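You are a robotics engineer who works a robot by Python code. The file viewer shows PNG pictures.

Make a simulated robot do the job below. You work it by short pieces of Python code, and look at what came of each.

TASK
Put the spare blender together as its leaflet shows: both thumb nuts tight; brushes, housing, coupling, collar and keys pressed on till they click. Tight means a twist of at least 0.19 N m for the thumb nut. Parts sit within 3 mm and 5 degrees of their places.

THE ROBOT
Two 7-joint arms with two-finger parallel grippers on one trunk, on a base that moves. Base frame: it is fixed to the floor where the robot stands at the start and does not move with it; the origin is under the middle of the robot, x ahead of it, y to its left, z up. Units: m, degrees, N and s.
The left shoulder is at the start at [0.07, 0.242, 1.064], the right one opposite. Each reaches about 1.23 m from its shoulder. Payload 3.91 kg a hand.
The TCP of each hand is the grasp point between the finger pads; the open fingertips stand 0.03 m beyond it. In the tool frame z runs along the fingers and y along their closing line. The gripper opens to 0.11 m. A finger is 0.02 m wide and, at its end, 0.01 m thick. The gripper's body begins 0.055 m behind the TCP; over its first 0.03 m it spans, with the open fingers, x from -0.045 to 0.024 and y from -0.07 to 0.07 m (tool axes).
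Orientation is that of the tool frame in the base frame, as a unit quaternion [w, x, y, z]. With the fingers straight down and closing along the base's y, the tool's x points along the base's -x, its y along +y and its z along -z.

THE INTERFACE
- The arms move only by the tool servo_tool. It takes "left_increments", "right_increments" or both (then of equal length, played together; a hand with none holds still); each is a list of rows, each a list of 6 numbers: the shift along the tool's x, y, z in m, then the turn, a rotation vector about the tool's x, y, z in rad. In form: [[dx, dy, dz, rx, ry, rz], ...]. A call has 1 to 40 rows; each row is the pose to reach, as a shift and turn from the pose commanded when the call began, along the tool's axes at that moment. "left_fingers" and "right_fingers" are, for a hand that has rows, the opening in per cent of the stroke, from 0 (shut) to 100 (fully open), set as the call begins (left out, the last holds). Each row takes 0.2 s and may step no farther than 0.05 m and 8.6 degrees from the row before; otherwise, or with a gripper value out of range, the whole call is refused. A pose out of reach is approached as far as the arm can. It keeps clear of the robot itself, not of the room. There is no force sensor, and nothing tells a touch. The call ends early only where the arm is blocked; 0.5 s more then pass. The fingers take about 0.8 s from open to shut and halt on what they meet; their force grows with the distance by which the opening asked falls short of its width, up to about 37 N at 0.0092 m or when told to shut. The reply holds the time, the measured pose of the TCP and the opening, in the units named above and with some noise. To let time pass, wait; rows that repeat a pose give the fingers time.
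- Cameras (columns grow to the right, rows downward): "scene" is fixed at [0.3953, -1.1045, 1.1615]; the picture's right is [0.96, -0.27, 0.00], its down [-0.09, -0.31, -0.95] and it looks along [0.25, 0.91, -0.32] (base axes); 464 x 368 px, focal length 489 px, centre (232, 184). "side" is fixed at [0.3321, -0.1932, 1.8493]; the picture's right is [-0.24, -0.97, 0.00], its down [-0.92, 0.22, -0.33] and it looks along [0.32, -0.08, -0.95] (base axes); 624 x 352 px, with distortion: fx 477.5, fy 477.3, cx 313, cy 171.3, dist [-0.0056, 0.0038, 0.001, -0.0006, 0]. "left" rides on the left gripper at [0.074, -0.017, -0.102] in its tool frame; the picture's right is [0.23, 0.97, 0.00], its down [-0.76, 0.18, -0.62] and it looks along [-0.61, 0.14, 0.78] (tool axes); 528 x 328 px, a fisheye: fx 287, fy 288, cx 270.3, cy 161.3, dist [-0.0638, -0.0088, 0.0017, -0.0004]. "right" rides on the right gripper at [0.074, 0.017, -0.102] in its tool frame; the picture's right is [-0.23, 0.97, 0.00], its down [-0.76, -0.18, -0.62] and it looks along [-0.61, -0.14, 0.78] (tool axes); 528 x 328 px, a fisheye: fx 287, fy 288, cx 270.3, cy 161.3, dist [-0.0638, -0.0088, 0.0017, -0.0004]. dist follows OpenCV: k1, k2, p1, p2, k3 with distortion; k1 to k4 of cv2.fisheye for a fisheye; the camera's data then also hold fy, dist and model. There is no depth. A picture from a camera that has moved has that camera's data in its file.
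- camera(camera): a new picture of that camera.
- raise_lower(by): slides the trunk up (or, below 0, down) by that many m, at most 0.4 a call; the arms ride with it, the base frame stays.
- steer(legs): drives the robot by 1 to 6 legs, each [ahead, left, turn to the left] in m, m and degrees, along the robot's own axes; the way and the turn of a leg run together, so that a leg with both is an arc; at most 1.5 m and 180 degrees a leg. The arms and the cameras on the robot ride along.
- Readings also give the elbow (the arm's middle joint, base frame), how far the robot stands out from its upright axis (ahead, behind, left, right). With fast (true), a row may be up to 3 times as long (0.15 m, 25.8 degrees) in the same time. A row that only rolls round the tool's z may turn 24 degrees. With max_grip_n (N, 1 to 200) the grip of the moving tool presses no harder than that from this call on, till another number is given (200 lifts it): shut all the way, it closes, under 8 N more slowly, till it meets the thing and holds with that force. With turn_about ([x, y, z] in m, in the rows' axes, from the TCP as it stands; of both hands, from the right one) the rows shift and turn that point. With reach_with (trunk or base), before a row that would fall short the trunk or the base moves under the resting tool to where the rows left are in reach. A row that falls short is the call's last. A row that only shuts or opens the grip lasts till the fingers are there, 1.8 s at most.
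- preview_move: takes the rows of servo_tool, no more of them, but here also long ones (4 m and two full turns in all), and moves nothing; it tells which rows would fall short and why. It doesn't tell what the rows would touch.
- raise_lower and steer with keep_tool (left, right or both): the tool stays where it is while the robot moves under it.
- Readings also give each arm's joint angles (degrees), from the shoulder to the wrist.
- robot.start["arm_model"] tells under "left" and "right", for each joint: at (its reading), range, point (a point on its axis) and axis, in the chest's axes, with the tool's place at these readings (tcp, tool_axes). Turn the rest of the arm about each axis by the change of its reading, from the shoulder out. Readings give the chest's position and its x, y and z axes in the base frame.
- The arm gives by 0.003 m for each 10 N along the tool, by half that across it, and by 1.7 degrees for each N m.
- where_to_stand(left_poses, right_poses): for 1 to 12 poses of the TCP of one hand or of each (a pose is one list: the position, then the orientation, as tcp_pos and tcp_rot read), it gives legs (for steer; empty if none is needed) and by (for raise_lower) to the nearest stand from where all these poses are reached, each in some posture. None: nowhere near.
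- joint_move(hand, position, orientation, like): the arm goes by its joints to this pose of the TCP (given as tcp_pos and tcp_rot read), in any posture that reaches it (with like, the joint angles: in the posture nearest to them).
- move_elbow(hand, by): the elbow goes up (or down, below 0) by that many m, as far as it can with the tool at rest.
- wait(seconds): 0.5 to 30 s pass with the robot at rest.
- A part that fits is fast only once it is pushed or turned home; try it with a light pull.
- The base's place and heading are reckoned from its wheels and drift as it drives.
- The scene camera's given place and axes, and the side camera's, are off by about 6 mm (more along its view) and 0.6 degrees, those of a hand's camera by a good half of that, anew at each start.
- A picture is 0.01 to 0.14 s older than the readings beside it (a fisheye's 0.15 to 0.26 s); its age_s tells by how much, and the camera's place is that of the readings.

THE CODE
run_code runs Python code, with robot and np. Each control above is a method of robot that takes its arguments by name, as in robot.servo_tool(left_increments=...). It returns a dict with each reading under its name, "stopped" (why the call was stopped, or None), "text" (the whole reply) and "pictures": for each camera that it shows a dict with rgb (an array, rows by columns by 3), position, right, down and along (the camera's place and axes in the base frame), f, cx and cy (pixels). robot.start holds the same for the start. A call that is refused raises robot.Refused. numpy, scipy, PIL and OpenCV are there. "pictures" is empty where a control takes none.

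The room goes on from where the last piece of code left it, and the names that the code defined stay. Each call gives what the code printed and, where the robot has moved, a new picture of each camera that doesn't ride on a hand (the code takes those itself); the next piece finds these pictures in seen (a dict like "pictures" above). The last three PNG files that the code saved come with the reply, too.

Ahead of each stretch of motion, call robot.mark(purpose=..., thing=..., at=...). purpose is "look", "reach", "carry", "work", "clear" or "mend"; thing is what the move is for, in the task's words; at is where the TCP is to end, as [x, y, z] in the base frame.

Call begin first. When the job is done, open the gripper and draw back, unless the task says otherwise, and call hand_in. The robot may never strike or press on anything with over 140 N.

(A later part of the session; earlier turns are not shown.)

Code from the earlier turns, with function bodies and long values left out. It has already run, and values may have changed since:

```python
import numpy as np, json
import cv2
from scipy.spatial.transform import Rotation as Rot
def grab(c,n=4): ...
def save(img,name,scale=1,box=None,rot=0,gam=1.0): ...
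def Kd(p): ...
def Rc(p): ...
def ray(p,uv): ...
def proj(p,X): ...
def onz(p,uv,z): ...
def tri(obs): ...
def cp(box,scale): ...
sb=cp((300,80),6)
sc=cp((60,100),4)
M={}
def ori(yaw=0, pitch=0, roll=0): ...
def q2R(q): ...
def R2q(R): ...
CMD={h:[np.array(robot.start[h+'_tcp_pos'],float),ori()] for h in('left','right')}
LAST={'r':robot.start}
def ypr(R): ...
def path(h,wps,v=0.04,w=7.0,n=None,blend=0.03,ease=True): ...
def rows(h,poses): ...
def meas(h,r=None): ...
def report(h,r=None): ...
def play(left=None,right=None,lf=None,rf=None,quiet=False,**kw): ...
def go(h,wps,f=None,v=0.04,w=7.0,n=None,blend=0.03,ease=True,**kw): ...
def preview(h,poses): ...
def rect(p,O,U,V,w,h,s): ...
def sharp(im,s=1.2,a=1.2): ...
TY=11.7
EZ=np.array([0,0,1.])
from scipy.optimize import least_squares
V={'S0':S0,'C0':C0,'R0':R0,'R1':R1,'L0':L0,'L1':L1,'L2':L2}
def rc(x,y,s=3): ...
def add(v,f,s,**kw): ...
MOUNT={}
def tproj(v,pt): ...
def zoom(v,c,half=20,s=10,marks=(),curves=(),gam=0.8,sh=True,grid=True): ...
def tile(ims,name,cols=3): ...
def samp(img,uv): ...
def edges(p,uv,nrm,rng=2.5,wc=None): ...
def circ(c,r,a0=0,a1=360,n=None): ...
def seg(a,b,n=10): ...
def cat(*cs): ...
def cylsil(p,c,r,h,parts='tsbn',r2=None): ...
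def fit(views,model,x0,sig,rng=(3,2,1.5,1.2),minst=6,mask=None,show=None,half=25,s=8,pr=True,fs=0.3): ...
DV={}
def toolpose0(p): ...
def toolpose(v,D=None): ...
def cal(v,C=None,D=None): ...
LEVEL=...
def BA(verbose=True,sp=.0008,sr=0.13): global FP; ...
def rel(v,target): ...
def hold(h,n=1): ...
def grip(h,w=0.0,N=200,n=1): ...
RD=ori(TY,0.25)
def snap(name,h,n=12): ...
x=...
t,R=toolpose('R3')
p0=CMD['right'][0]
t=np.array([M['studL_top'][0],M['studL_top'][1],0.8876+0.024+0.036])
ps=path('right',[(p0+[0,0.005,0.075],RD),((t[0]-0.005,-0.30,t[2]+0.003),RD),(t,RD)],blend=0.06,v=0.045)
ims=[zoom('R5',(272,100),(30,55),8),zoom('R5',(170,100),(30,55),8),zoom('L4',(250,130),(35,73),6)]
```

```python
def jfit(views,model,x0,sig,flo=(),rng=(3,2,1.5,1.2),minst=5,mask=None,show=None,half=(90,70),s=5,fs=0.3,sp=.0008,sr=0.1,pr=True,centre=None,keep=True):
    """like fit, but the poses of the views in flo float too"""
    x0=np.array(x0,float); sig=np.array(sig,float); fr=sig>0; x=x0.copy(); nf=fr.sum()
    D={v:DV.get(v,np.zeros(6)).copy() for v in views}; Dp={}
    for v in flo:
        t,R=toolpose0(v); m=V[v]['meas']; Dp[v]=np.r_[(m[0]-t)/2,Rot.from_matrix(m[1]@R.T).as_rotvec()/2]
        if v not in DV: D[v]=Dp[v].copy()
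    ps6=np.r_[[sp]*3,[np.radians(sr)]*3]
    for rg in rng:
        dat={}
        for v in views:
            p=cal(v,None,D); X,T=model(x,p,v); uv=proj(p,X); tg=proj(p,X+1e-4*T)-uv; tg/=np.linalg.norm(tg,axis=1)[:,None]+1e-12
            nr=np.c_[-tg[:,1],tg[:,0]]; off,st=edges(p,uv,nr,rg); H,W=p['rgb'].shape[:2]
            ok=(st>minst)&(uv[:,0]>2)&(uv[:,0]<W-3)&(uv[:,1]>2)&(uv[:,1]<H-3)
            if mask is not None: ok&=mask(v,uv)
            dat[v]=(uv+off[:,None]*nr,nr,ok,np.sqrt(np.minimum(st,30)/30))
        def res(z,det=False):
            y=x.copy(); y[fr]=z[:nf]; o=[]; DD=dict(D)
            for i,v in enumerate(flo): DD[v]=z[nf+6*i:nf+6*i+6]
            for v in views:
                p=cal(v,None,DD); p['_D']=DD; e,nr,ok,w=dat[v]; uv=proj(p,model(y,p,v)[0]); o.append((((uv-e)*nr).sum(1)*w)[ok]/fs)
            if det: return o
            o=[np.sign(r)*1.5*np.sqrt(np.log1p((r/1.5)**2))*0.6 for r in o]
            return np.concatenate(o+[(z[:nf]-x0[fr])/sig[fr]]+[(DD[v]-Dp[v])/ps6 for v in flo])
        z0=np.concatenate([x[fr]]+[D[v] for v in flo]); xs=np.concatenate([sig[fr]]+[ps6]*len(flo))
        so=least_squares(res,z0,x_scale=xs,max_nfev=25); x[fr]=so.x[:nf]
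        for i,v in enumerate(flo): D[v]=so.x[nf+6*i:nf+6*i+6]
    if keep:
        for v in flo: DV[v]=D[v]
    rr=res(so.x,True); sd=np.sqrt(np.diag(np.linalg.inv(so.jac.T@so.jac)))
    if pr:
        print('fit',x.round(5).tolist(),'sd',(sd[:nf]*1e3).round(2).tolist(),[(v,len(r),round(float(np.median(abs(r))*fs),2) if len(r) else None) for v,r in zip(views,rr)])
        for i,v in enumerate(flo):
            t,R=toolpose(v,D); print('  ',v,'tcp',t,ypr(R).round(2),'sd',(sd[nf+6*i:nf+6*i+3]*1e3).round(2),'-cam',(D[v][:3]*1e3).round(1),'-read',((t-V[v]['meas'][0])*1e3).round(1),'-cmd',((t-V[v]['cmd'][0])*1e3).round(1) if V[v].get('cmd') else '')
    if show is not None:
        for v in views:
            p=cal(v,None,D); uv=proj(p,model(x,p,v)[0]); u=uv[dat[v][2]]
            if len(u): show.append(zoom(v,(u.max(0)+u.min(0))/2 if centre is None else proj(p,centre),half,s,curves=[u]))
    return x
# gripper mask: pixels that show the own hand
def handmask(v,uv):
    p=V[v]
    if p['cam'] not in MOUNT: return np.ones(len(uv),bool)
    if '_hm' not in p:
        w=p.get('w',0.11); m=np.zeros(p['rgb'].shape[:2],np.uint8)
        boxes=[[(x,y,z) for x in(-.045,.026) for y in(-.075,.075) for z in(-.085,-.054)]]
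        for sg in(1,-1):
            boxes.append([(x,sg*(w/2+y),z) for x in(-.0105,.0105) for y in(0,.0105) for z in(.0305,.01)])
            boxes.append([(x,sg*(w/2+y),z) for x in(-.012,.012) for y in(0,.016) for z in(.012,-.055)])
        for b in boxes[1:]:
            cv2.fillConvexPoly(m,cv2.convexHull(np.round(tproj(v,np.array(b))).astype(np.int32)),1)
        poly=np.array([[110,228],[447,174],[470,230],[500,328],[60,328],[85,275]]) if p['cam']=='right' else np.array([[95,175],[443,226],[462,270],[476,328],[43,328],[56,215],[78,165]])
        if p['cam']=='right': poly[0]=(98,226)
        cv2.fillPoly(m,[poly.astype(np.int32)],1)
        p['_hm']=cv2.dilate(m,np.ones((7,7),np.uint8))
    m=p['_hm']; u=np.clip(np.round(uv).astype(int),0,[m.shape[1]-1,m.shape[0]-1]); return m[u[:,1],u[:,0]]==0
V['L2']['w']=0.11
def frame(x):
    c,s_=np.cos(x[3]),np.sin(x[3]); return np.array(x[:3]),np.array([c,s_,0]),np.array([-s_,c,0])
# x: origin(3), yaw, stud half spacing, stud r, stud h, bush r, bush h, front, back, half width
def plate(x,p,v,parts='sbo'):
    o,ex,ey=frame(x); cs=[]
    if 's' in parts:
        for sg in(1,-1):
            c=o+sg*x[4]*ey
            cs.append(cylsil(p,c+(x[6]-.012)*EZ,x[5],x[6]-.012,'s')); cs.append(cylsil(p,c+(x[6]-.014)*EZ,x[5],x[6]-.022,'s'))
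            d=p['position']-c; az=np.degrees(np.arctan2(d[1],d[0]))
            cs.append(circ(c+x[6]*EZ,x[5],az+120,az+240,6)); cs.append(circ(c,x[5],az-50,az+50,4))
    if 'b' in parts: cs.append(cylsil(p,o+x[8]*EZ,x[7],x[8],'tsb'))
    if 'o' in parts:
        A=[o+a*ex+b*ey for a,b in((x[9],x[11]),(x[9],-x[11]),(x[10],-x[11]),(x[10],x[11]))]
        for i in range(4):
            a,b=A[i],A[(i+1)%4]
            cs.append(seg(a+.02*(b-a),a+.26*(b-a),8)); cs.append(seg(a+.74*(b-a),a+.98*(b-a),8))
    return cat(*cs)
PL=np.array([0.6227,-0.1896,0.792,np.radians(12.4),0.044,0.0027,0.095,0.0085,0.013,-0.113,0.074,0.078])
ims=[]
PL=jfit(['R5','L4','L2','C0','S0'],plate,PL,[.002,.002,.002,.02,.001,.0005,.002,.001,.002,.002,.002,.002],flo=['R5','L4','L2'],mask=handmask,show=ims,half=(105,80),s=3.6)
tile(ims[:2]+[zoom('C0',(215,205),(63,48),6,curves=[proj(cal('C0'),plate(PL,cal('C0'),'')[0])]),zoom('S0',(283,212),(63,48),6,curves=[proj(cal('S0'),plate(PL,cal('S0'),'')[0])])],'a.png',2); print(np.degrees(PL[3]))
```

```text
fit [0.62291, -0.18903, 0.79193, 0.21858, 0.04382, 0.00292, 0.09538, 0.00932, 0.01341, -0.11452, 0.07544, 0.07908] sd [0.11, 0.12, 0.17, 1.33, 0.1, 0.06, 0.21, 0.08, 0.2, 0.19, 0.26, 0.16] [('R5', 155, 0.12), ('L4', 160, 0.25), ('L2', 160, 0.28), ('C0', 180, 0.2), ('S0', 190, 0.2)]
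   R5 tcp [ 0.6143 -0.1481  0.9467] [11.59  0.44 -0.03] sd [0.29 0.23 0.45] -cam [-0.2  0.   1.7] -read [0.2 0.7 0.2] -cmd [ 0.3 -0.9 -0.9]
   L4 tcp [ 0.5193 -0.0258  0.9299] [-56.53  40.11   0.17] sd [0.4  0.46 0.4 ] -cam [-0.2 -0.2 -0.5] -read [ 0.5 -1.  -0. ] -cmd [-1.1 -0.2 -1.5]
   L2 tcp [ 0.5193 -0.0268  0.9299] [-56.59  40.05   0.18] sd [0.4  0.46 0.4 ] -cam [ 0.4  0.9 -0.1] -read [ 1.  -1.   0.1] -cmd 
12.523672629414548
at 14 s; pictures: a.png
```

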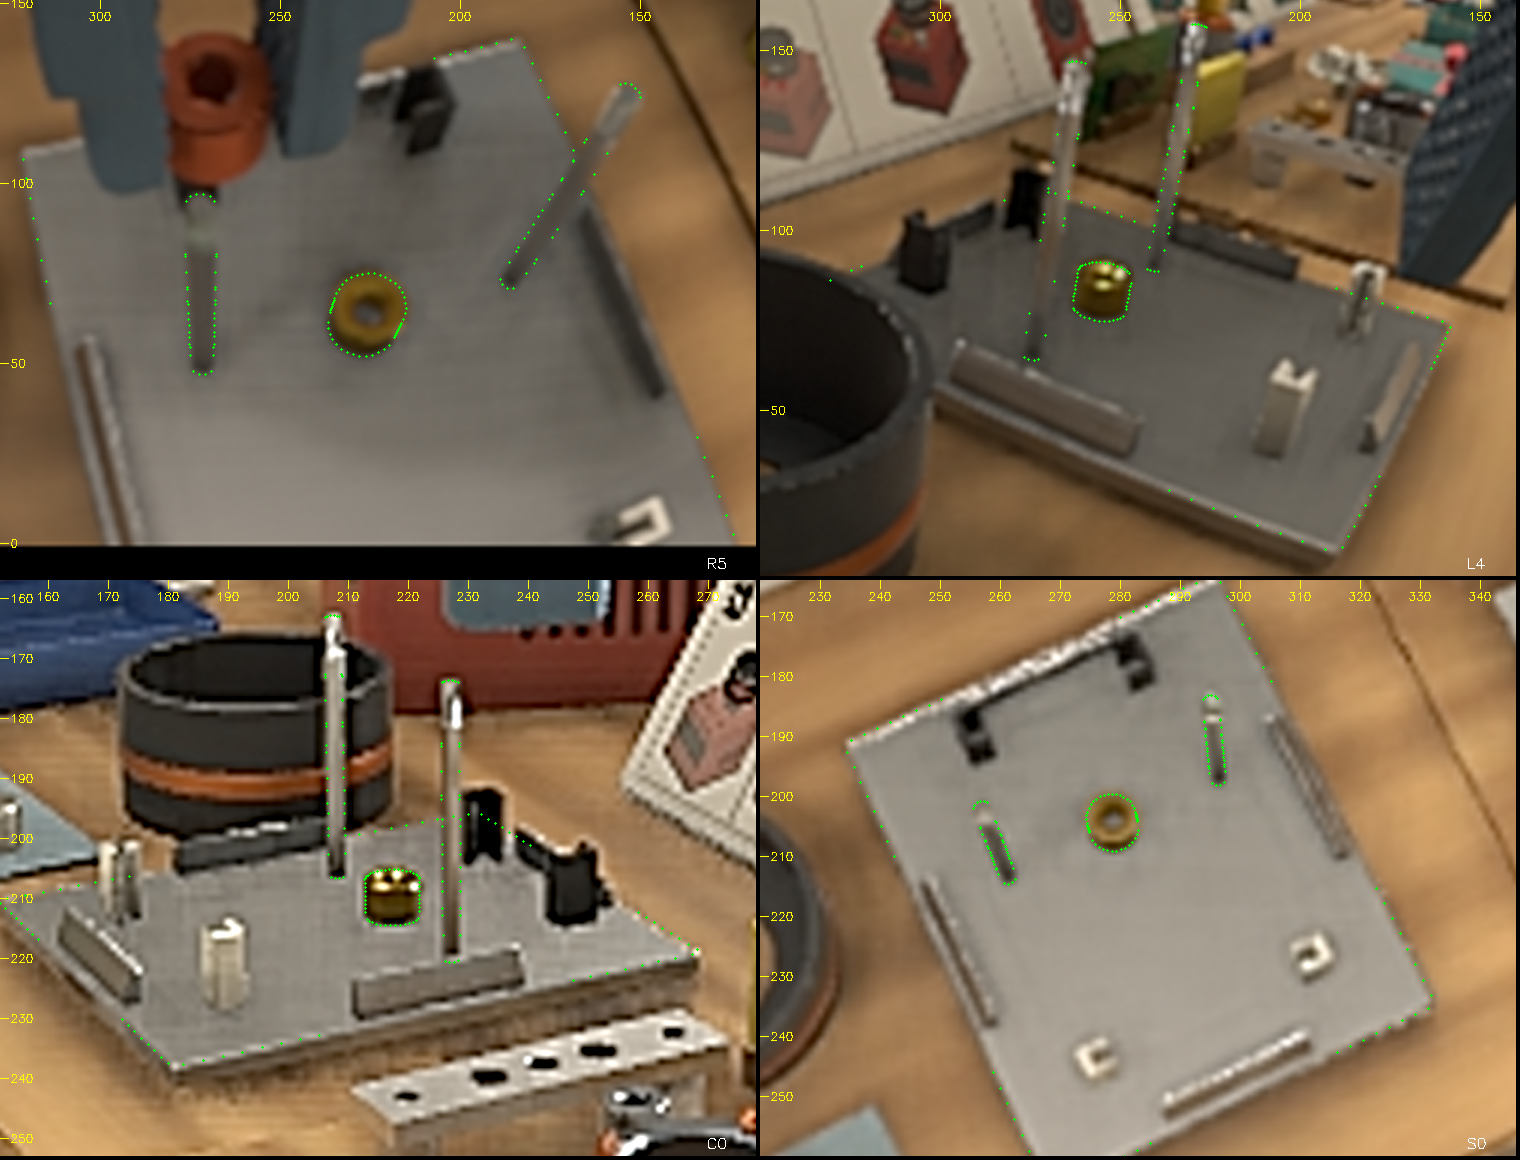

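```python
def stud(sg): 
    o,ex,ey=frame(PL); return o+sg*PL[4]*ey+PL[6]*EZ
def spm(x,p,v):
    c=np.array(x[:3]); d=p['position']-c; az=np.degrees(np.arctan2(d[1],d[0]))
    if V[v]['cam']=='right':
        return cat(circ(c,x[3],az+130,az+230,14),circ(c,x[3],az-45,az+45,12),circ(c-x[4]*EZ,x[3],az-45,az+55,14),circ(c,x[5],az+70,az+290,16),cylsil(p,c,x[3],x[4],'r'))
    if V[v]['cam']=='left':
        return cat(cylsil(p,c,x[3],x[4],'r'),cylsil(p,c,x[3],x[4],'r'),circ(c-x[4]*EZ,x[3],az-30,az+60,8))
    return cylsil(p,c,x[3],x[4],'l')
t,R=toolpose('R5'); c0=t+R@[0.0005,0,0.0202]
for vs,sz in((['R5'],0),(['R5'],.002),(['R5','L4'],.002)):
    ims=[]
    x=jfit(vs,spm,np.r_[c0,.0087,.016,.0036],[.002,.002,sz,.0001 if sz else .001,.0005,.001],show=ims,half=28,s=9)
    print('in tool',R.T@(x[:3]-t),'to stud',(stud(1)-x[:3]+[0,0,x[4]])*1e3)
ims.append(zoom('C1',(208,155),28,9,curves=[proj(cal('C1'),cylsil(cal('C1'),x[:3],x[3],x[4])[0])]))
tile(ims,'a.png',3)
```

```text
fit [0.61503, -0.14806, 0.92651, 0.00844, 0.01631, 0.00349] sd [0.11, 0.1, 0.09, 0.35, 0.13] [('R5', 48, 0.13)]
in tool [-0.0005 -0.0001  0.0202] to stud [ -1.6157   1.8104 -22.8985]
fit [0.61551, -0.14807, 0.92563, 0.00863, 0.01604, 0.0035] sd [0.77, 0.11, 1.19, 0.09, 0.38, 0.13] [('R5', 49, 0.12)]
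in tool [-0.001  -0.0002  0.0211] to stud [ -2.0964   1.814  -22.2753]
fit [0.61444, -0.14802, 0.92717, 0.0086, 0.01561, 0.00346] sd [0.17, 0.1, 0.31, 0.08, 0.28, 0.13] [('R5', 51, 0.1), ('L4', 24, 0.27)]
in tool [0.     0.     0.0196] to stud [ -1.0309   1.7623 -24.243 ]
at 14 s; pictures: a.png
```

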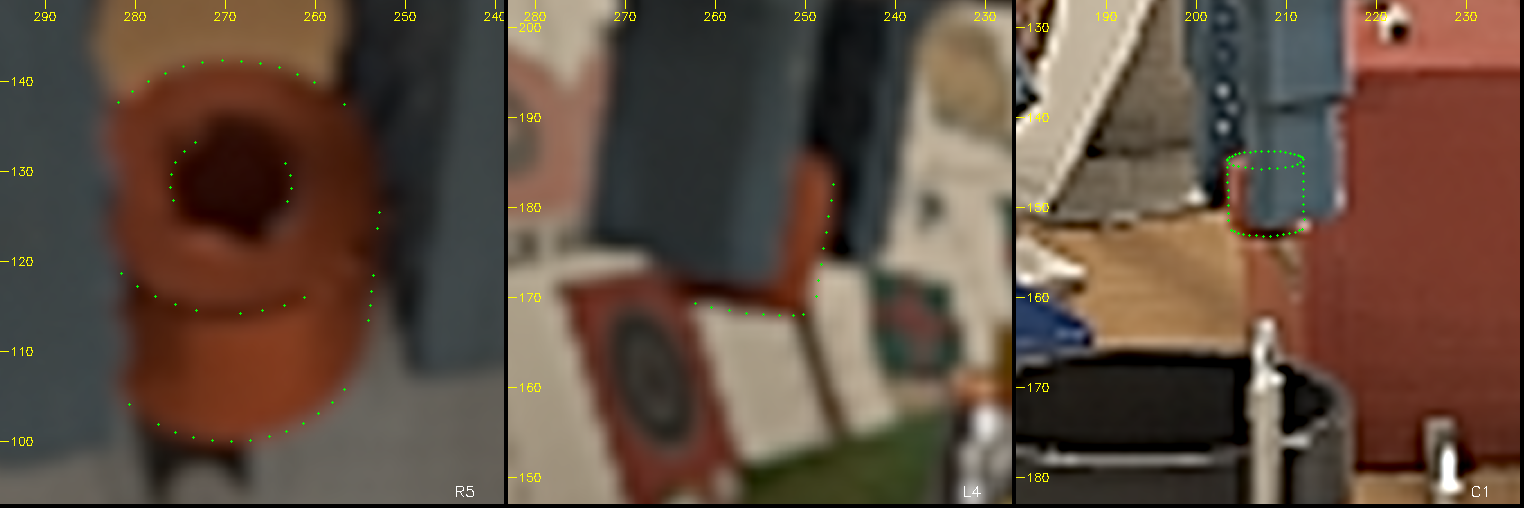

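```python
RD=ori(TY,0.0)
go('right',[(CMD['right'][0]+[-0.0011,0.0018,-0.0215],RD)],v=0.012)
snap('R6','right'); snap('L5','left')
def reg(vs,parts='sbo',show=None,**kw): 
    jfit(vs,lambda x,p,v:plate(PL,p,v,parts),[0.],[1.],flo=vs,mask=handmask,show=show,**kw)
def spcheck(r,l,sg,c_tool=(0,0,0.0198),parts='sbo'):
    ims=[]; reg([r,l],parts)
    t,R=toolpose(r); c0=t+R@np.array(c_tool)
    for vs,sz in(([r],0),([r,l],.001)):
        ims=[]
        x=jfit(vs,spm,np.r_[c0,.0086,.016,.0035],[.002,.002,sz,.0001,.0003,.001],show=ims,half=36,s=8,pr=False)
        print(vs,'in tool',R.T@(x[:3]-t),'to stud',(stud(sg)-x[:3]+[0,0,x[4]])*1e3)
    tile(ims,'a.png',3)
spcheck('R6','L5',1)
```

```text
right t=14.8 pos [ 0.6154 -0.1471  0.9237] err mm [ 2.5 -1.8 -2.4] ypr [11.48 -0.1   0.13] rerr [ 0.1   0.13 -0.22] w 0.0159 q [-52.5, 139.1, 52.9, 125.2, 107.7, -66.4, 59.9] 
R6 cam-tcp [ 0.6151 -0.1473  0.9241] [11.55 -0.09  0.21] read [ 0.6154 -0.1471  0.9237] [11.48 -0.1   0.13]
L5 cam-tcp [ 0.5195 -0.026   0.9304] [-56.63  40.22   0.22] read [ 0.5188 -0.0251  0.9298] [-56.47  40.12   0.18]
fit [0.0] sd [1000.0] [('R6', 147, 0.15), ('L5', 149, 0.21)]
   R6 tcp [ 0.614  -0.1481  0.9258] [11.5  -0.12  0.09] sd [0.24 0.16 0.29] -cam [-1.  -0.8  1.7] -read [-1.4 -1.   2.1] -cmd [ 1.1 -2.8 -0.3]
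   L5 tcp [ 0.5196 -0.0263  0.9298] [-56.56  40.08   0.18] sd [0.37 0.38 0.35] -cam [ 0.1 -0.3 -0.6] -read [ 0.8 -1.2  0. ] -cmd [-0.8 -0.6 -1.6]
['R6'] in tool [-0.0002 -0.0001  0.0198] to stud [-0.7763  1.8864 -2.7538]
['R6', 'L5'] in tool [ 0.0006 -0.0001  0.0187] to stud [-0.0535  2.047  -3.9941]
at 15 s; pictures: scene, side, a.png
```

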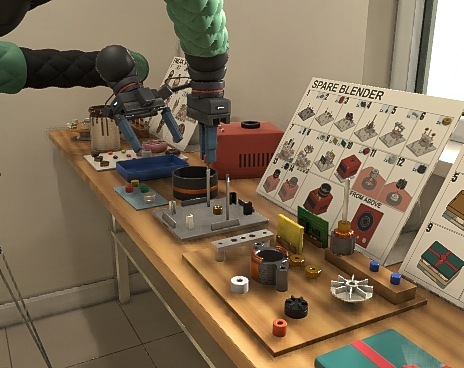

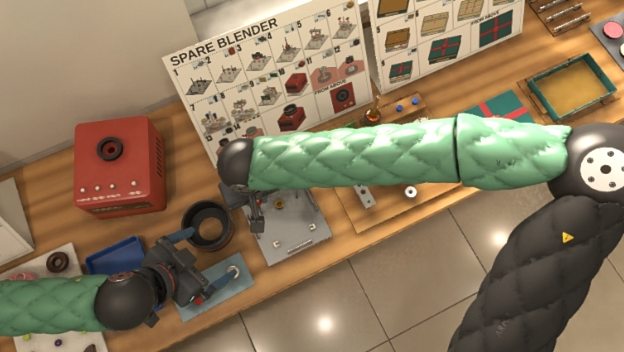

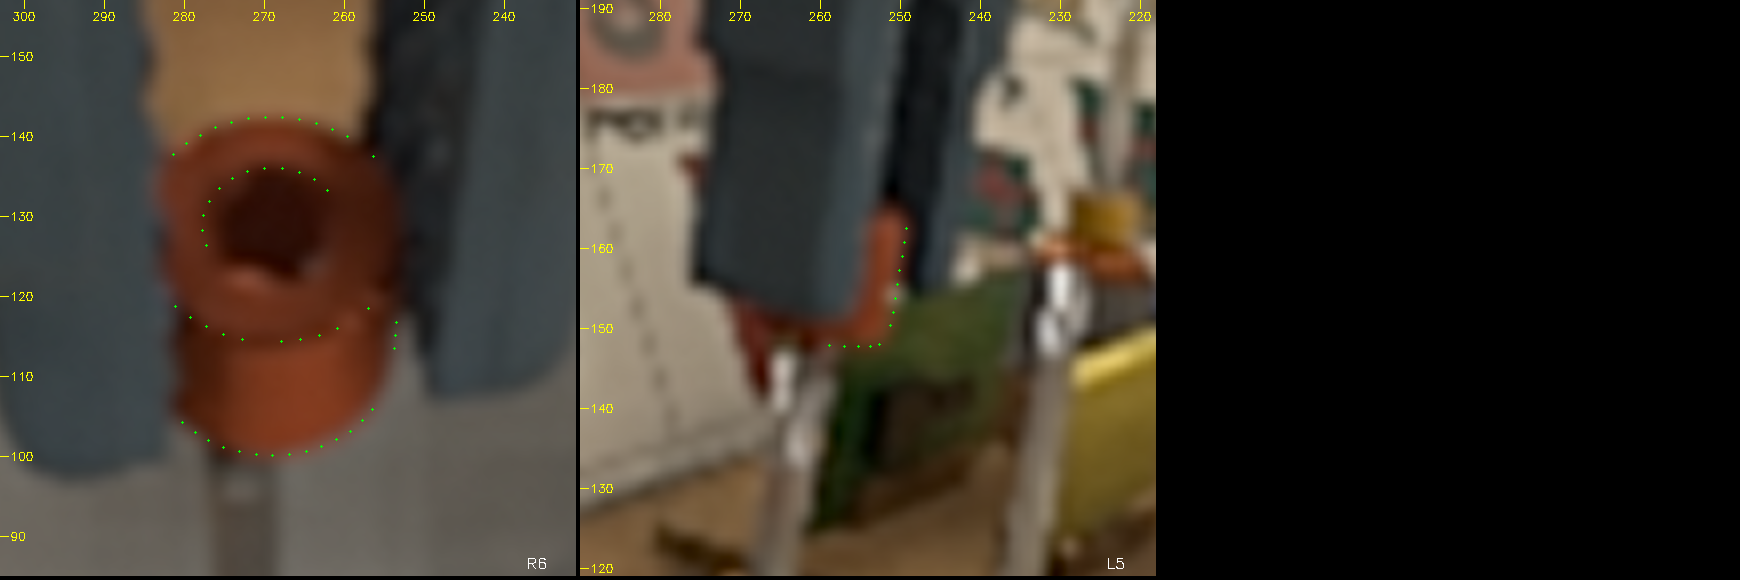

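```python
go('right',[(CMD['right'][0]+[-0.0003,0.0019,-0.0005],RD)],n=2,ease=False)
snap('R7','right'); snap('L6','left')
spcheck('R7','L6',1)
```

```text
right t=15.5 pos [ 0.6138 -0.1444  0.9239] err mm [ 1.2 -1.  -1.7] ypr [11.48 -0.1   0.13] rerr [ 0.1   0.13 -0.22] w 0.0159 q [-52.5, 139.3, 52.9, 125.2, 107.6, -66.2, 60.1] 
R7 cam-tcp [ 0.6136 -0.1461  0.9245] [11.56 -0.02  0.12] read [ 0.6138 -0.1444  0.9239] [11.48 -0.1   0.13]
L6 cam-tcp [ 0.5195 -0.0258  0.9304] [-56.63  40.24   0.23] read [ 0.5188 -0.0249  0.9299] [-56.47  40.12   0.18]
fit [0.0] sd [1000.0] [('R7', 147, 0.17), ('L6', 151, 0.23)]
   R7 tcp [ 0.6131 -0.1461  0.9237] [11.53 -0.05  0.06] sd [0.24 0.17 0.31] -cam [-0.5  0.1 -0.8] -read [-0.7 -1.7 -0.2] -cmd [ 0.5 -2.6 -1.9]
   L6 tcp [ 0.5194 -0.026   0.93  ] [-56.54  40.09   0.18] sd [0.36 0.39 0.37] -cam [-0.1 -0.2 -0.4] -read [ 0.6 -1.1  0.1] -cmd [-1.  -0.3 -1.4]
['R7'] in tool [-0.0002 -0.0001  0.0198] to stud [ 0.0748 -0.141  -0.6902]
['R7', 'L6'] in tool [0.0004 0.     0.0188] to stud [ 0.7409 -0.1445 -1.8816]
at 16 s; pictures: scene, side, a.png
```

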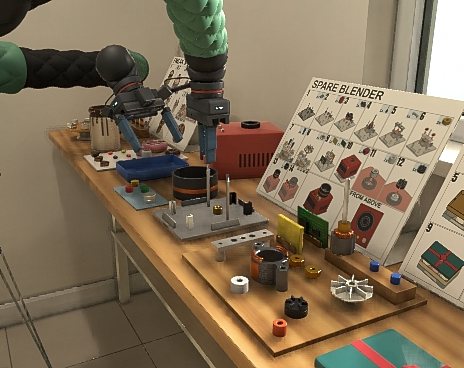

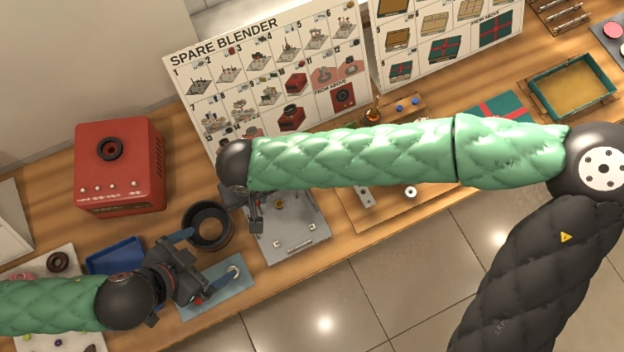

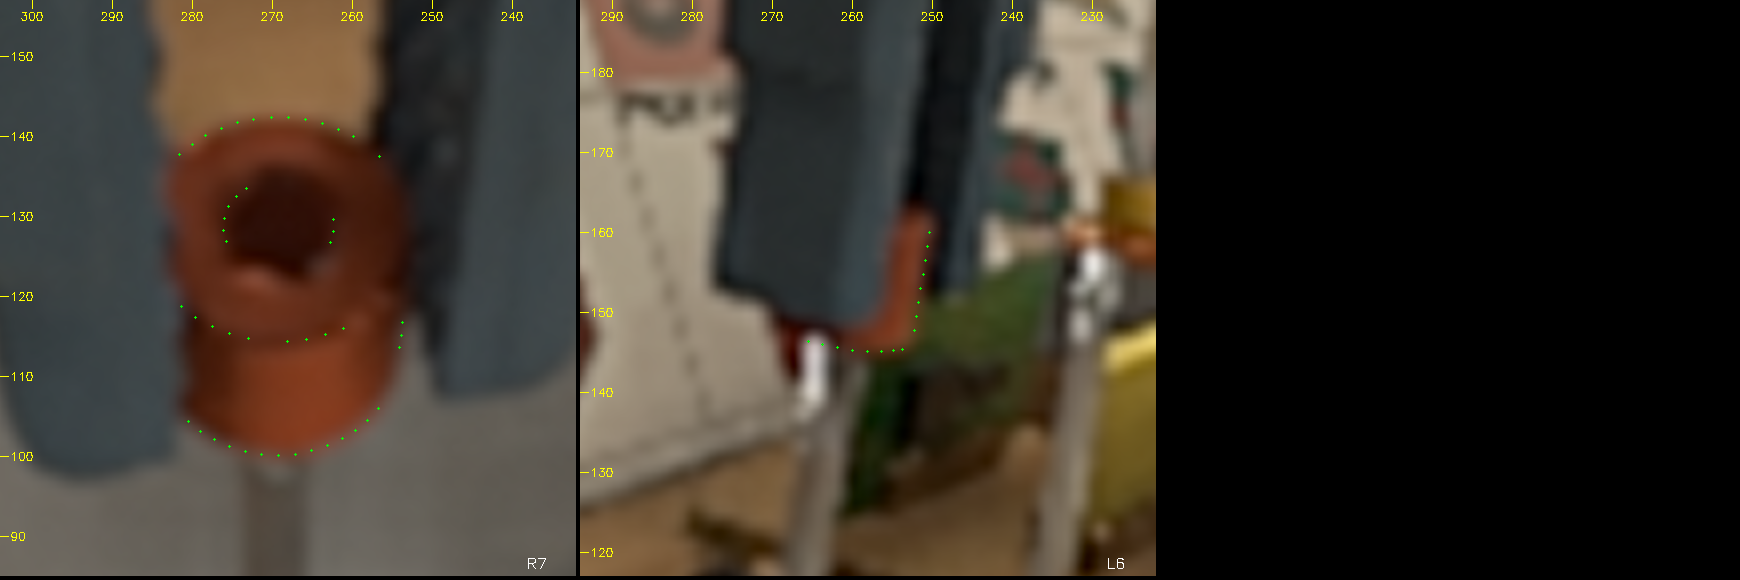

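```python
go('right',[(CMD['right'][0]+[0.0003,0,-0.008],RD)],n=3,ease=False)
snap('R8','right'); snap('L7','left')
spcheck('R8','L7',1)
```

```text
right t=16.4 pos [ 0.6138 -0.1443  0.916 ] err mm [ 0.9 -0.9 -1.6] ypr [11.48 -0.1   0.13] rerr [ 0.1   0.13 -0.22] w 0.0159 q [-53.0, 139.5, 52.4, 125.2, 107.0, -65.6, 60.4] 
R8 cam-tcp [ 0.6131 -0.1453  0.9161] [11.52 -0.15  0.11] read [ 0.6138 -0.1443  0.916 ] [11.48 -0.1   0.13]
L7 cam-tcp [ 0.5195 -0.0259  0.9304] [-56.63  40.24   0.23] read [ 0.5188 -0.025   0.9298] [-56.47  40.12   0.18]
fit [0.0] sd [1000.0] [('R8', 151, 0.16), ('L7', 152, 0.23)]
   R8 tcp [ 0.6134 -0.1454  0.9175] [11.47 -0.1   0.08] sd [0.22 0.16 0.28] -cam [ 0.3 -0.2  1.5] -read [-0.4 -1.1  1.5] -cmd [ 0.5 -2.  -0.1]
   L7 tcp [ 0.5195 -0.0262  0.9298] [-56.55  40.1    0.19] sd [0.37 0.39 0.4 ] -cam [-0.  -0.3 -0.6] -read [ 0.7 -1.2  0. ] -cmd [-0.9 -0.5 -1.6]
['R8'] in tool [-0.0002 -0.0001  0.0198] to stud [-0.1962 -0.7634  5.5648]
['R8', 'L7'] in tool [ 0.0006 -0.0002  0.0187] to stud [ 0.5499 -0.5746  4.2895]
at 16 s; pictures: scene, side, a.png
```

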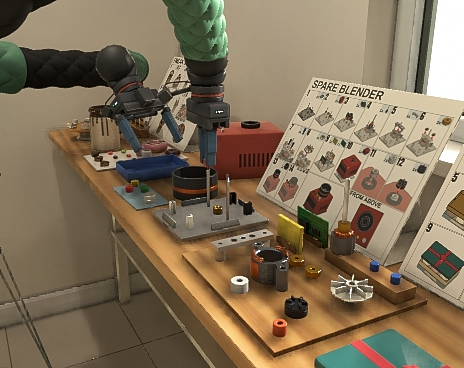

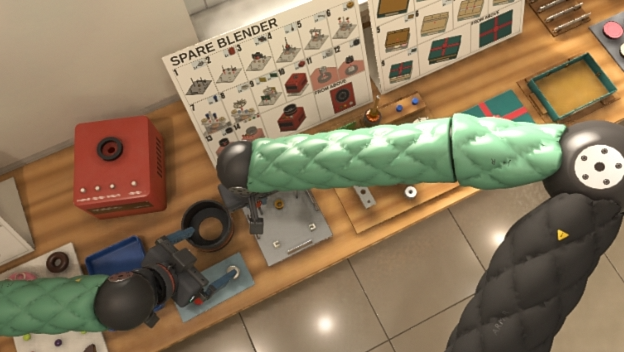

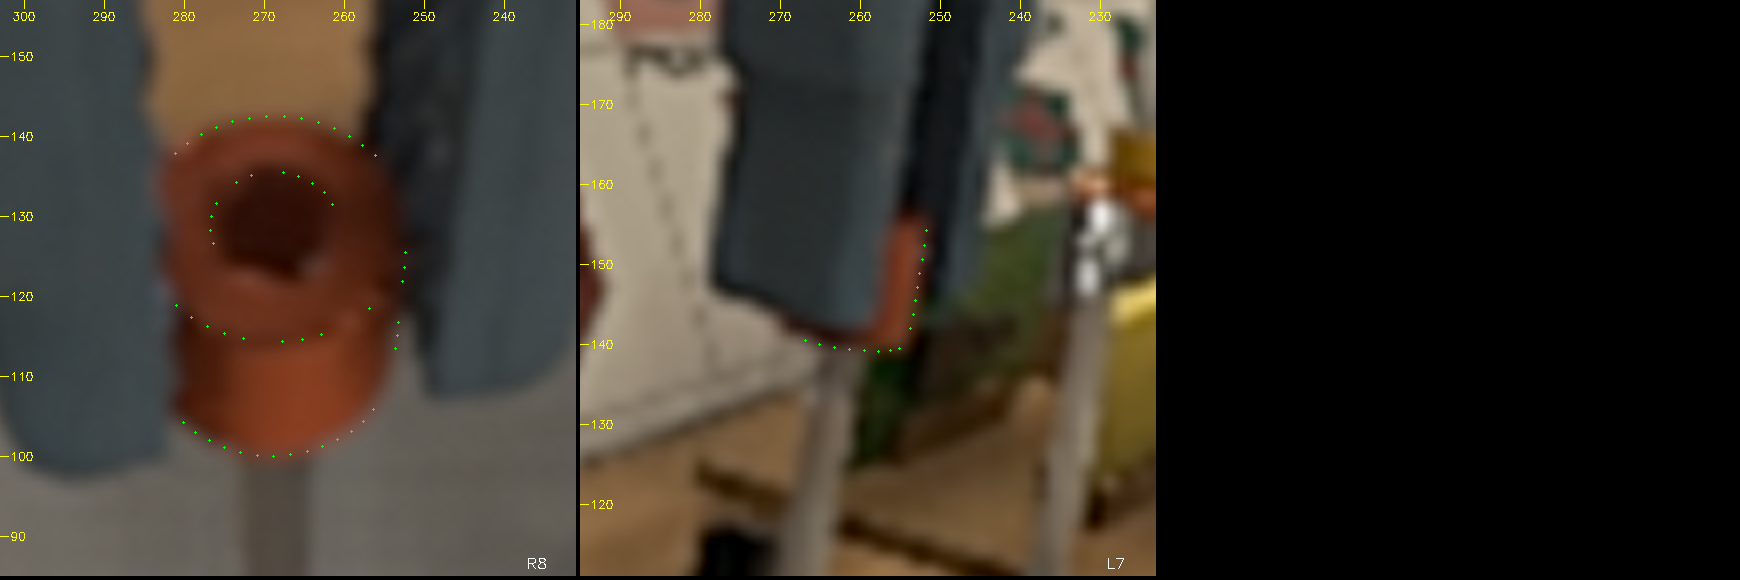

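```python
t=CMD['right'][0]+[0.0001,-0.0005,0.8365-0.9172]
robot.mark(purpose='carry',thing='spacer',at=list(t))
go('right',[(t,RD)],v=0.014)
snap('R9','right'); snap('L8','left')
ims=[]; reg(['R9','L8'],show=ims,half=(105,80),s=3.6)
tile(ims,'a.png',2)
```

```text
right t=18.4 pos [ 0.6142 -0.1459  0.8351] err mm [ 1.2 -2.  -1.8] ypr [11.48 -0.1   0.13] rerr [ 0.1   0.13 -0.22] w 0.0159 q [-58.8, 141.2, 49.0, 125.3, 99.3, -60.3, 63.9] 
R9 cam-tcp [ 0.614  -0.1443  0.8353] [11.61 -0.05  0.18] read [ 0.6142 -0.1459  0.8351] [11.48 -0.1   0.13]
L8 cam-tcp [ 0.5195 -0.0259  0.9304] [-56.64  40.23   0.23] read [ 0.5188 -0.025   0.9298] [-56.47  40.12   0.18]
fit [0.0] sd [1000.0] [('R9', 100, 0.26), ('L8', 126, 0.27)]
   R9 tcp [ 0.6138 -0.1458  0.836 ] [11.59 -0.11  0.08] sd [0.16 0.09 0.22] -cam [-0.2 -1.5  0.7] -read [-0.4  0.1  0.9] -cmd [ 0.7 -1.8 -0.9]
   L8 tcp [ 0.5195 -0.0257  0.9303] [-56.53  40.1    0.14] sd [0.39 0.45 0.45] -cam [-0.   0.2 -0.1] -read [ 0.7 -0.7  0.5] -cmd [-0.9 -0.1 -1.1]
at 18 s; pictures: scene, side, a.png
```

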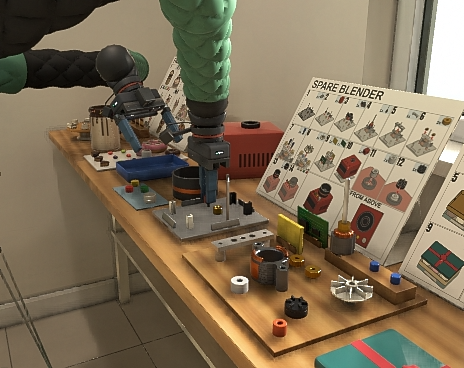

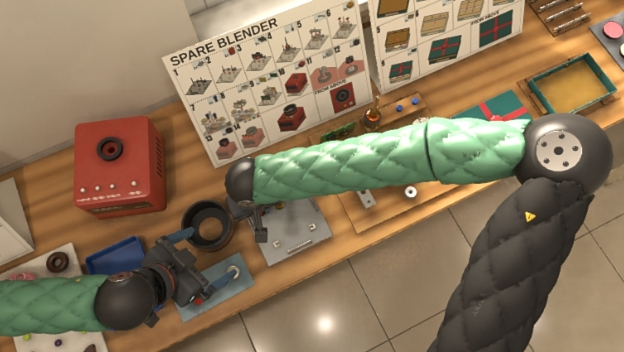

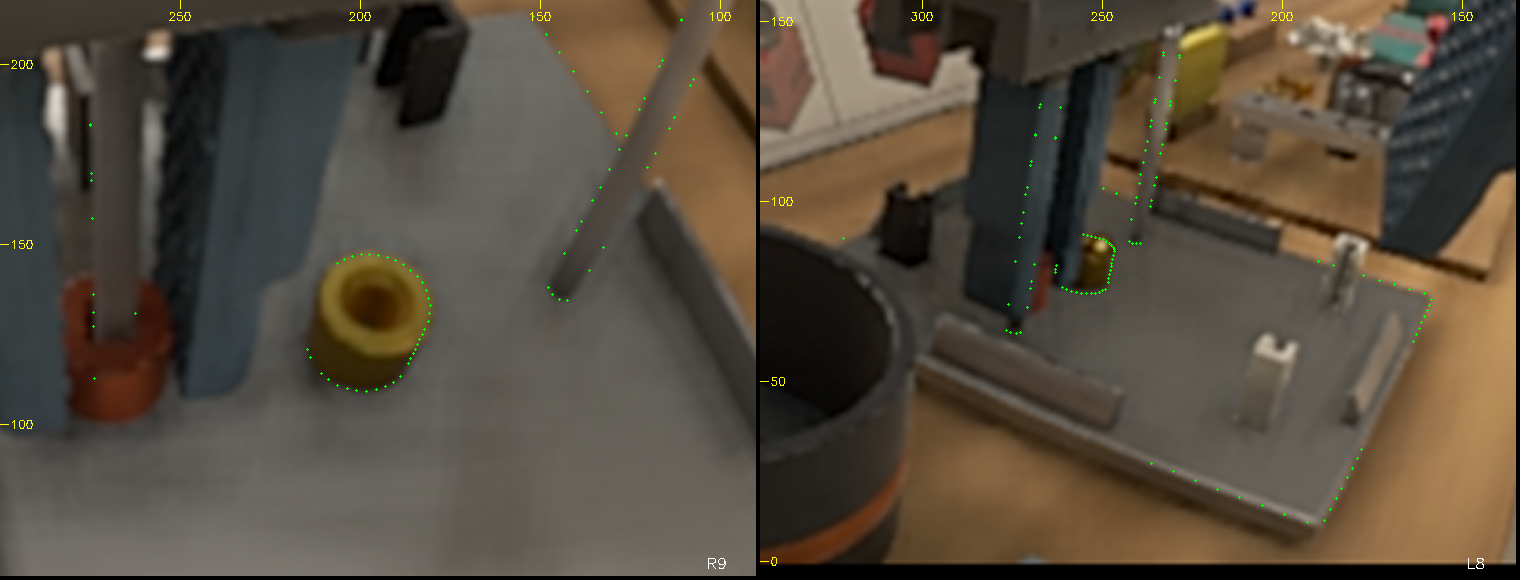

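```python
p0=CMD['right'][0].copy()
robot.mark(purpose='clear',thing='spacer',at=list(p0+[0,0,0.1]))
grip('right',0.032,20)
t=np.array([M['sp2'][0],M['sp2'][1],0.8245])-[0.0009,-0.0012,0.0]
robot.mark(purpose='reach',thing='spacer',at=list(t))
go('right',[(p0+[0,0,0.115],RD),((0.603,-0.40,0.945),RD),(t+[0,0,0.07],RD),(t,RD)],blend=0.03,v=0.045)
snap('R10','right'); snap('L9','left')
ims=[]
x=fit(['R10'],lambda x,p,n:cylsil(p,x[:3],x[3],x[4],'tsnb'),np.r_[M['sp2'],.0086,.016],[.003,.003,0,.002,.003],show=ims,half=(60),s=5,rng=(4,3,2,1.5))
t,R=toolpose('R10'); print('in tool',R.T@(x[:3]-t))
ims.append(zoom('L9',(250,100),60,5)); tile(ims,'a.png',2)
save(sharp(V['R10']['rgb']),'b.png',3,rot=180,gam=0.8)
```

```text
right t=19.2 pos [ 0.6141 -0.1459  0.8347] err mm [ 1.1 -2.  -2.2] ypr [11.48 -0.1   0.13] rerr [ 0.1   0.13 -0.22] w 0.0321 q [-58.8, 141.2, 49.0, 125.3, 99.4, -60.3, 63.8] 
right t=23.6 pos [ 0.5994 -0.6051  0.8234] err mm [ 0.3 -2.6 -1.1] ypr [11.59  0.11 -0.01] rerr [ 0.01 -0.11 -0.11] w 0.0321 q [-39.4, 93.8, 32.5, 113.3, 89.6, -82.0, 13.9] 
R10 cam-tcp [ 0.5997 -0.6044  0.8237] [11.7   0.17  0.  ] read [ 0.5994 -0.6051  0.8234] [11.59  0.11 -0.01]
L9 cam-tcp [ 0.519  -0.0254  0.9295] [-56.61  40.1    0.24] read [ 0.5194 -0.0255  0.9303] [-56.66  40.14   0.25]
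fit [0.59997, -0.60412, 0.80388, 0.00871, 0.01554] [('R10', 59, 0.22)]
in tool [-0.0003  0.0002  0.0198]
at 24 s; pictures: scene, side, a.png, b.png
```

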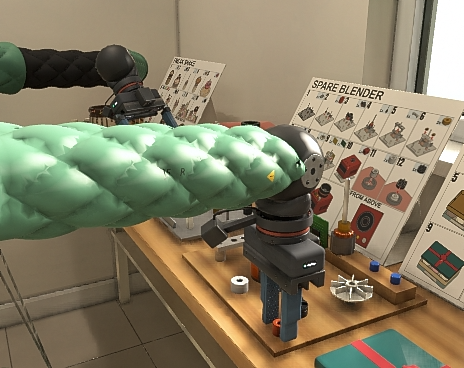

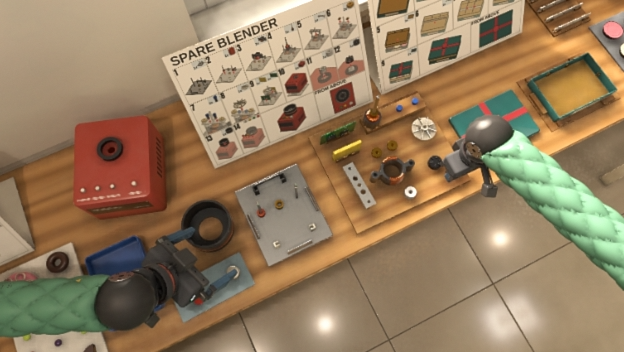

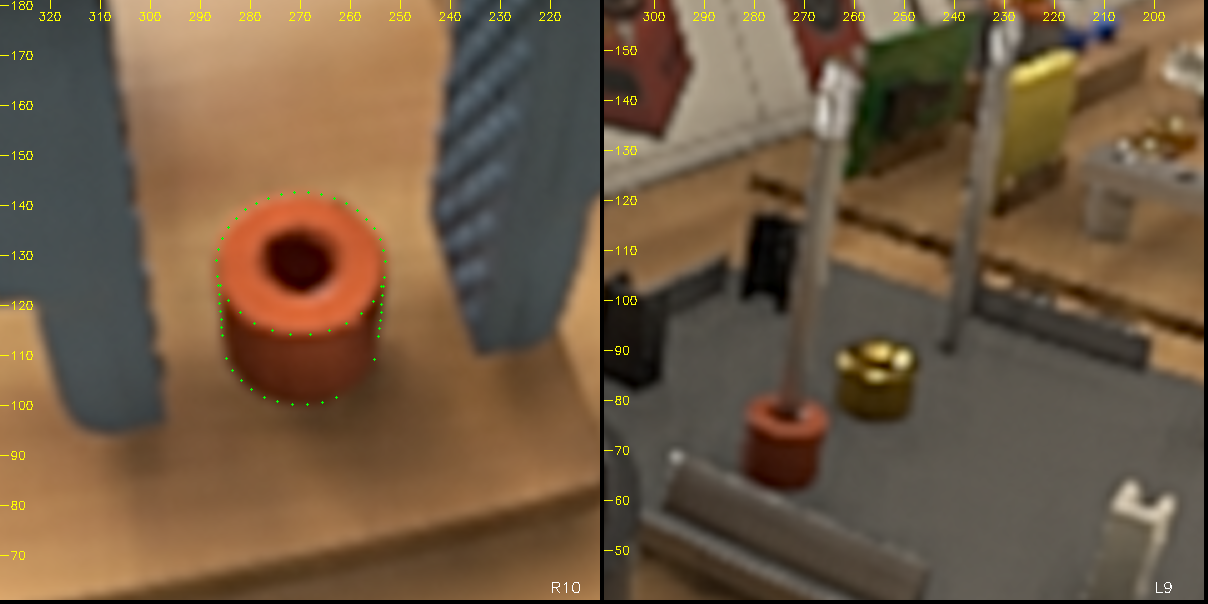

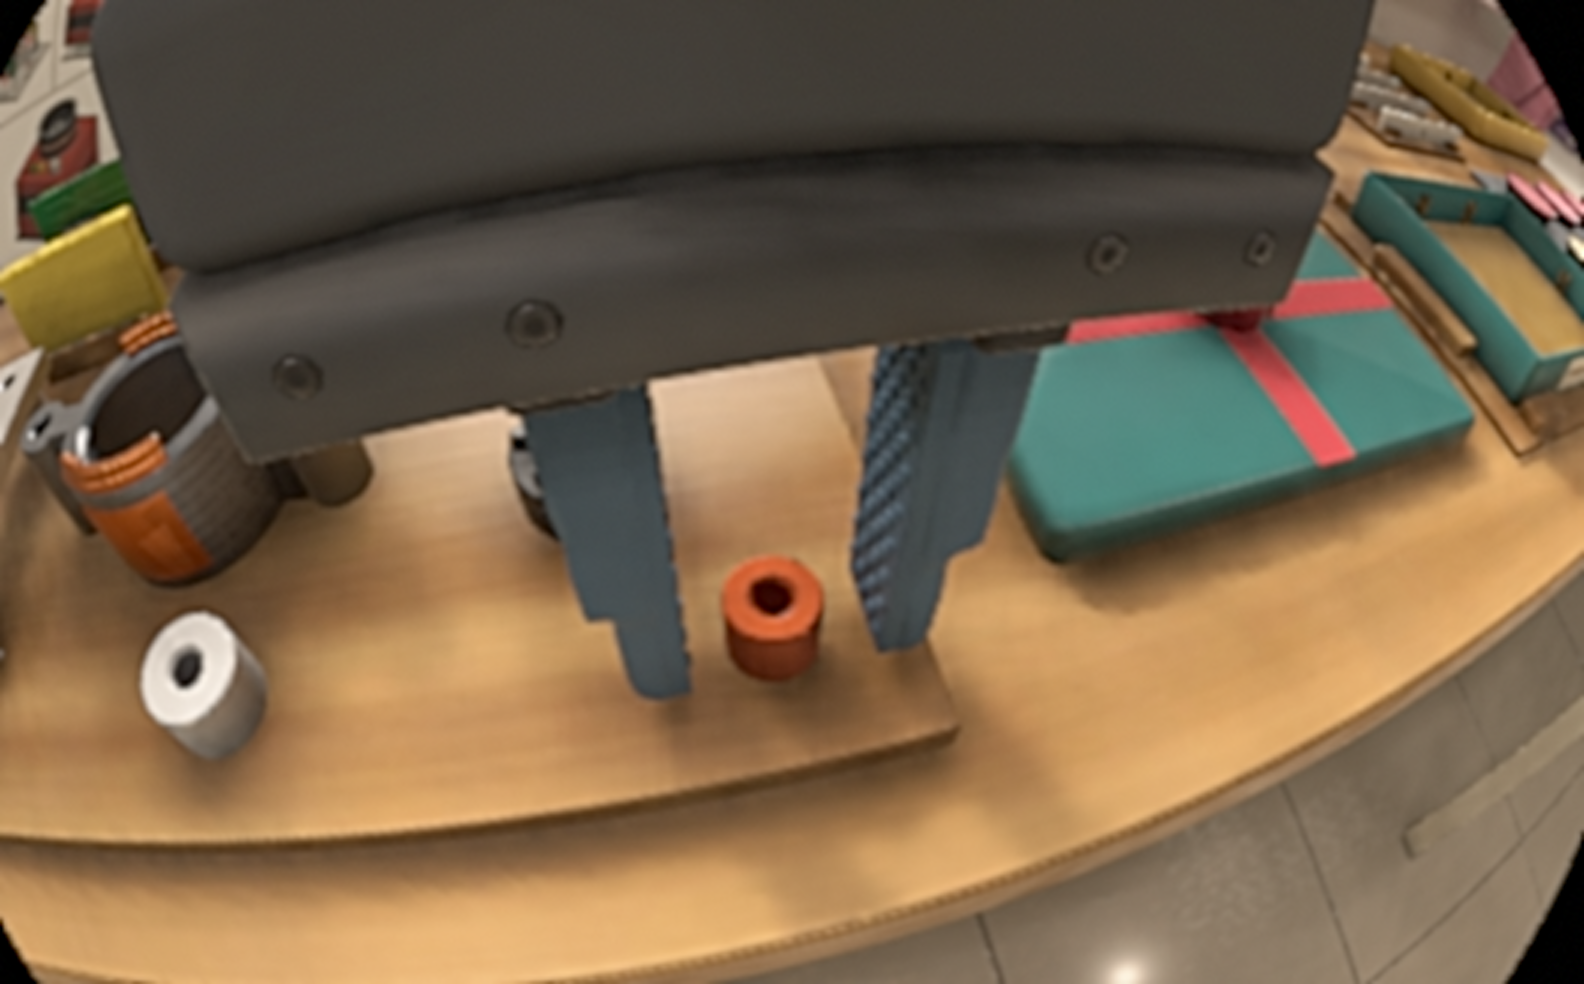

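```python
grip('right',0,20)
OFF=np.array([0.0006,-0.0021,-0.0008])
p0=CMD['right'][0].copy()
t=stud(-1)+[0,0,0.0355+0.004]-OFF
robot.mark(purpose='carry',thing='spacer',at=list(t))
go('right',[(p0+[0,0.005,0.075],RD),((t[0]-0.005,-0.33,t[2]+0.018),RD),(t+[0,0,0.015],RD),(t,RD)],blend=0.05,v=0.045)
snap('R11','right'); snap('L10','left')
spcheck('R11','L10',-1)
```

```text
right t=25.1 pos [ 0.5997 -0.6053  0.8235] err mm [ 0.6 -2.8 -1. ] ypr [11.59 -0.09  0.24] rerr [ 0.22  0.14 -0.11] w 0.0169 q [-39.4, 93.9, 32.4, 113.2, 89.9, -82.0, 13.9] 
right t=28.0 pos [ 0.6324 -0.2295  0.9267] err mm [ 0.6  0.2 -0.9] ypr [11.59 -0.09  0.24] rerr [ 0.22  0.14 -0.11] w 0.0169 q [-50.3, 131.0, 49.2, 123.8, 106.5, -69.3, 51.1] 
R11 cam-tcp [ 0.6321 -0.2292  0.9255] [11.68 -0.    0.17] read [ 0.6324 -0.2295  0.9267] [11.59 -0.09  0.24]
L10 cam-tcp [ 0.519  -0.0255  0.9296] [-56.61  40.09   0.26] read [ 0.5194 -0.0257  0.9304] [-56.66  40.14   0.25]
fit [0.0] sd [1000.0] [('R11', 143, 0.27), ('L10', 151, 0.26)]
   R11 tcp [ 0.6326 -0.2301  0.9272] [11.52 -0.03  0.17] sd [0.21 0.17 0.36] -cam [ 0.4 -0.9  1.7] -read [ 0.2 -0.6  0.5] -cmd [ 0.8 -0.4 -0.5]
   L10 tcp [ 0.5192 -0.0268  0.93  ] [-56.6   40.04   0.21] sd [0.39 0.41 0.36] -cam [ 0.3 -1.4  0.4] -read [-0.2 -1.1 -0.4] -cmd [-1.2 -1.2 -1.4]
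['R11'] in tool [ 0.0002 -0.0001  0.0198] to stud [ 0.0151 -1.5869 -4.0448]
['R11', 'L10'] in tool [0.0008 0.     0.0188] to stud [ 0.6814 -1.5872 -5.2093]
at 28 s; pictures: scene, side, a.png
```

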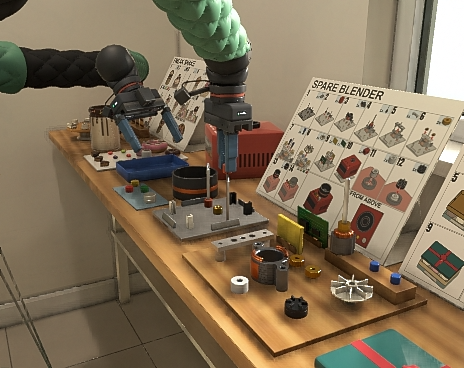

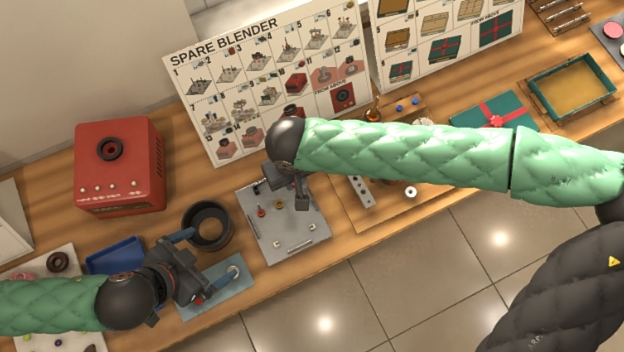

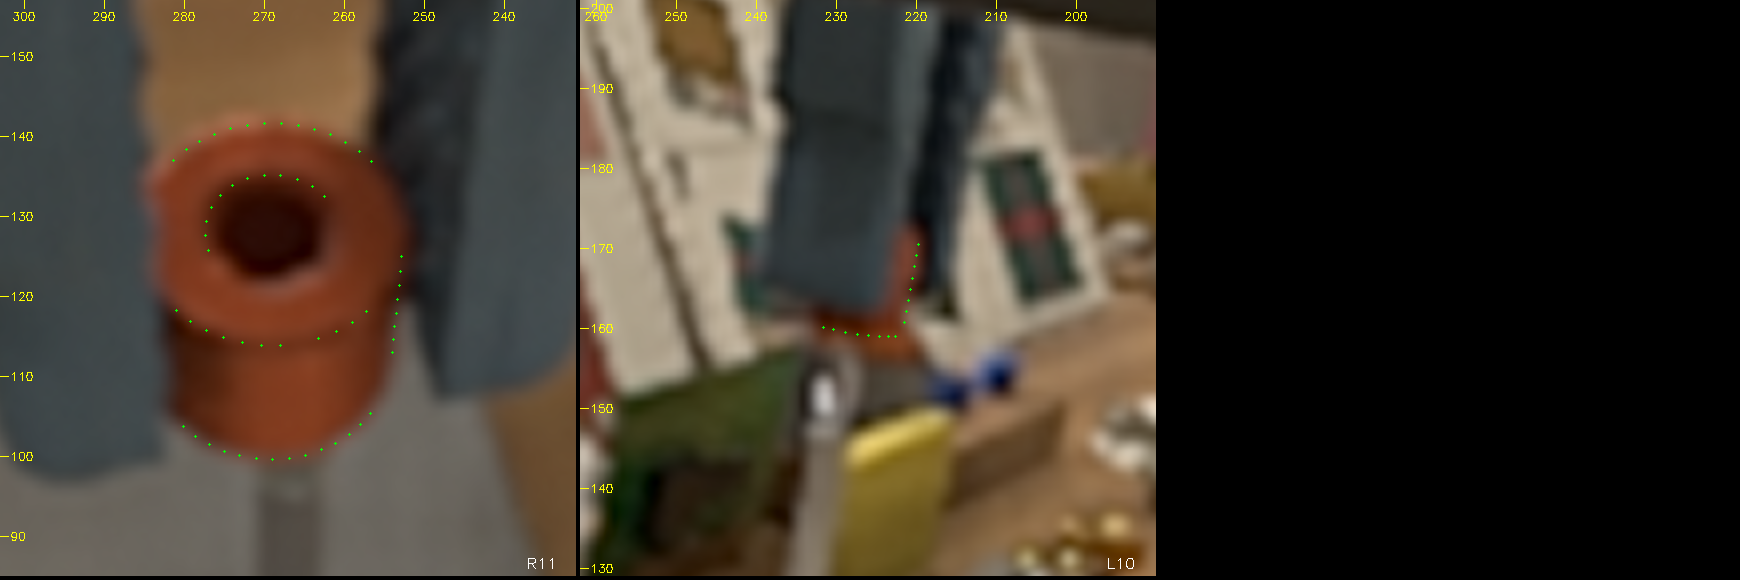

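```python
go('right',[(CMD['right'][0]+[0.0003,-0.0014,-0.0025],RD)],n=2,ease=False)
snap('R12','right'); snap('L11','left')
spcheck('R12','L11',-1)
```

```text
right t=28.6 pos [ 0.6324 -0.2311  0.9248] err mm [ 0.3  0.  -0.3] ypr [11.59 -0.09  0.24] rerr [ 0.22  0.14 -0.11] w 0.0169 q [-50.4, 130.9, 49.0, 123.8, 106.2, -69.2, 51.0] 
R12 cam-tcp [ 0.6326 -0.2323  0.9249] [11.61  0.08  0.1 ] read [ 0.6324 -0.2311  0.9248] [11.59 -0.09  0.24]
L11 cam-tcp [ 0.5191 -0.0252  0.9295] [-56.59  40.11   0.23] read [ 0.5195 -0.0253  0.9302] [-56.52  40.06   0.04]
fit [0.0] sd [1000.0] [('R12', 145, 0.25), ('L11', 148, 0.23)]
   R12 tcp [ 0.6325 -0.2317  0.9251] [11.52 -0.04  0.17] sd [0.2  0.16 0.29] -cam [-0.1  0.5  0.2] -read [ 0.1 -0.6  0.3] -cmd [ 0.4 -0.6 -0. ]
   L11 tcp [ 0.5197 -0.0265  0.93  ] [-56.54  40.03   0.12] sd [0.37 0.38 0.34] -cam [ 0.5 -1.3  0.5] -read [ 0.2 -1.2 -0.2] -cmd [-0.7 -0.9 -1.4]
['R12'] in tool [ 0.0001 -0.0001  0.0198] to stud [ 0.0527 -0.0086 -2.0275]
['R12', 'L11'] in tool [ 0.0004 -0.0001  0.0195] to stud [ 0.2877  0.026  -2.3645]
at 29 s; pictures: scene, side, a.png
```

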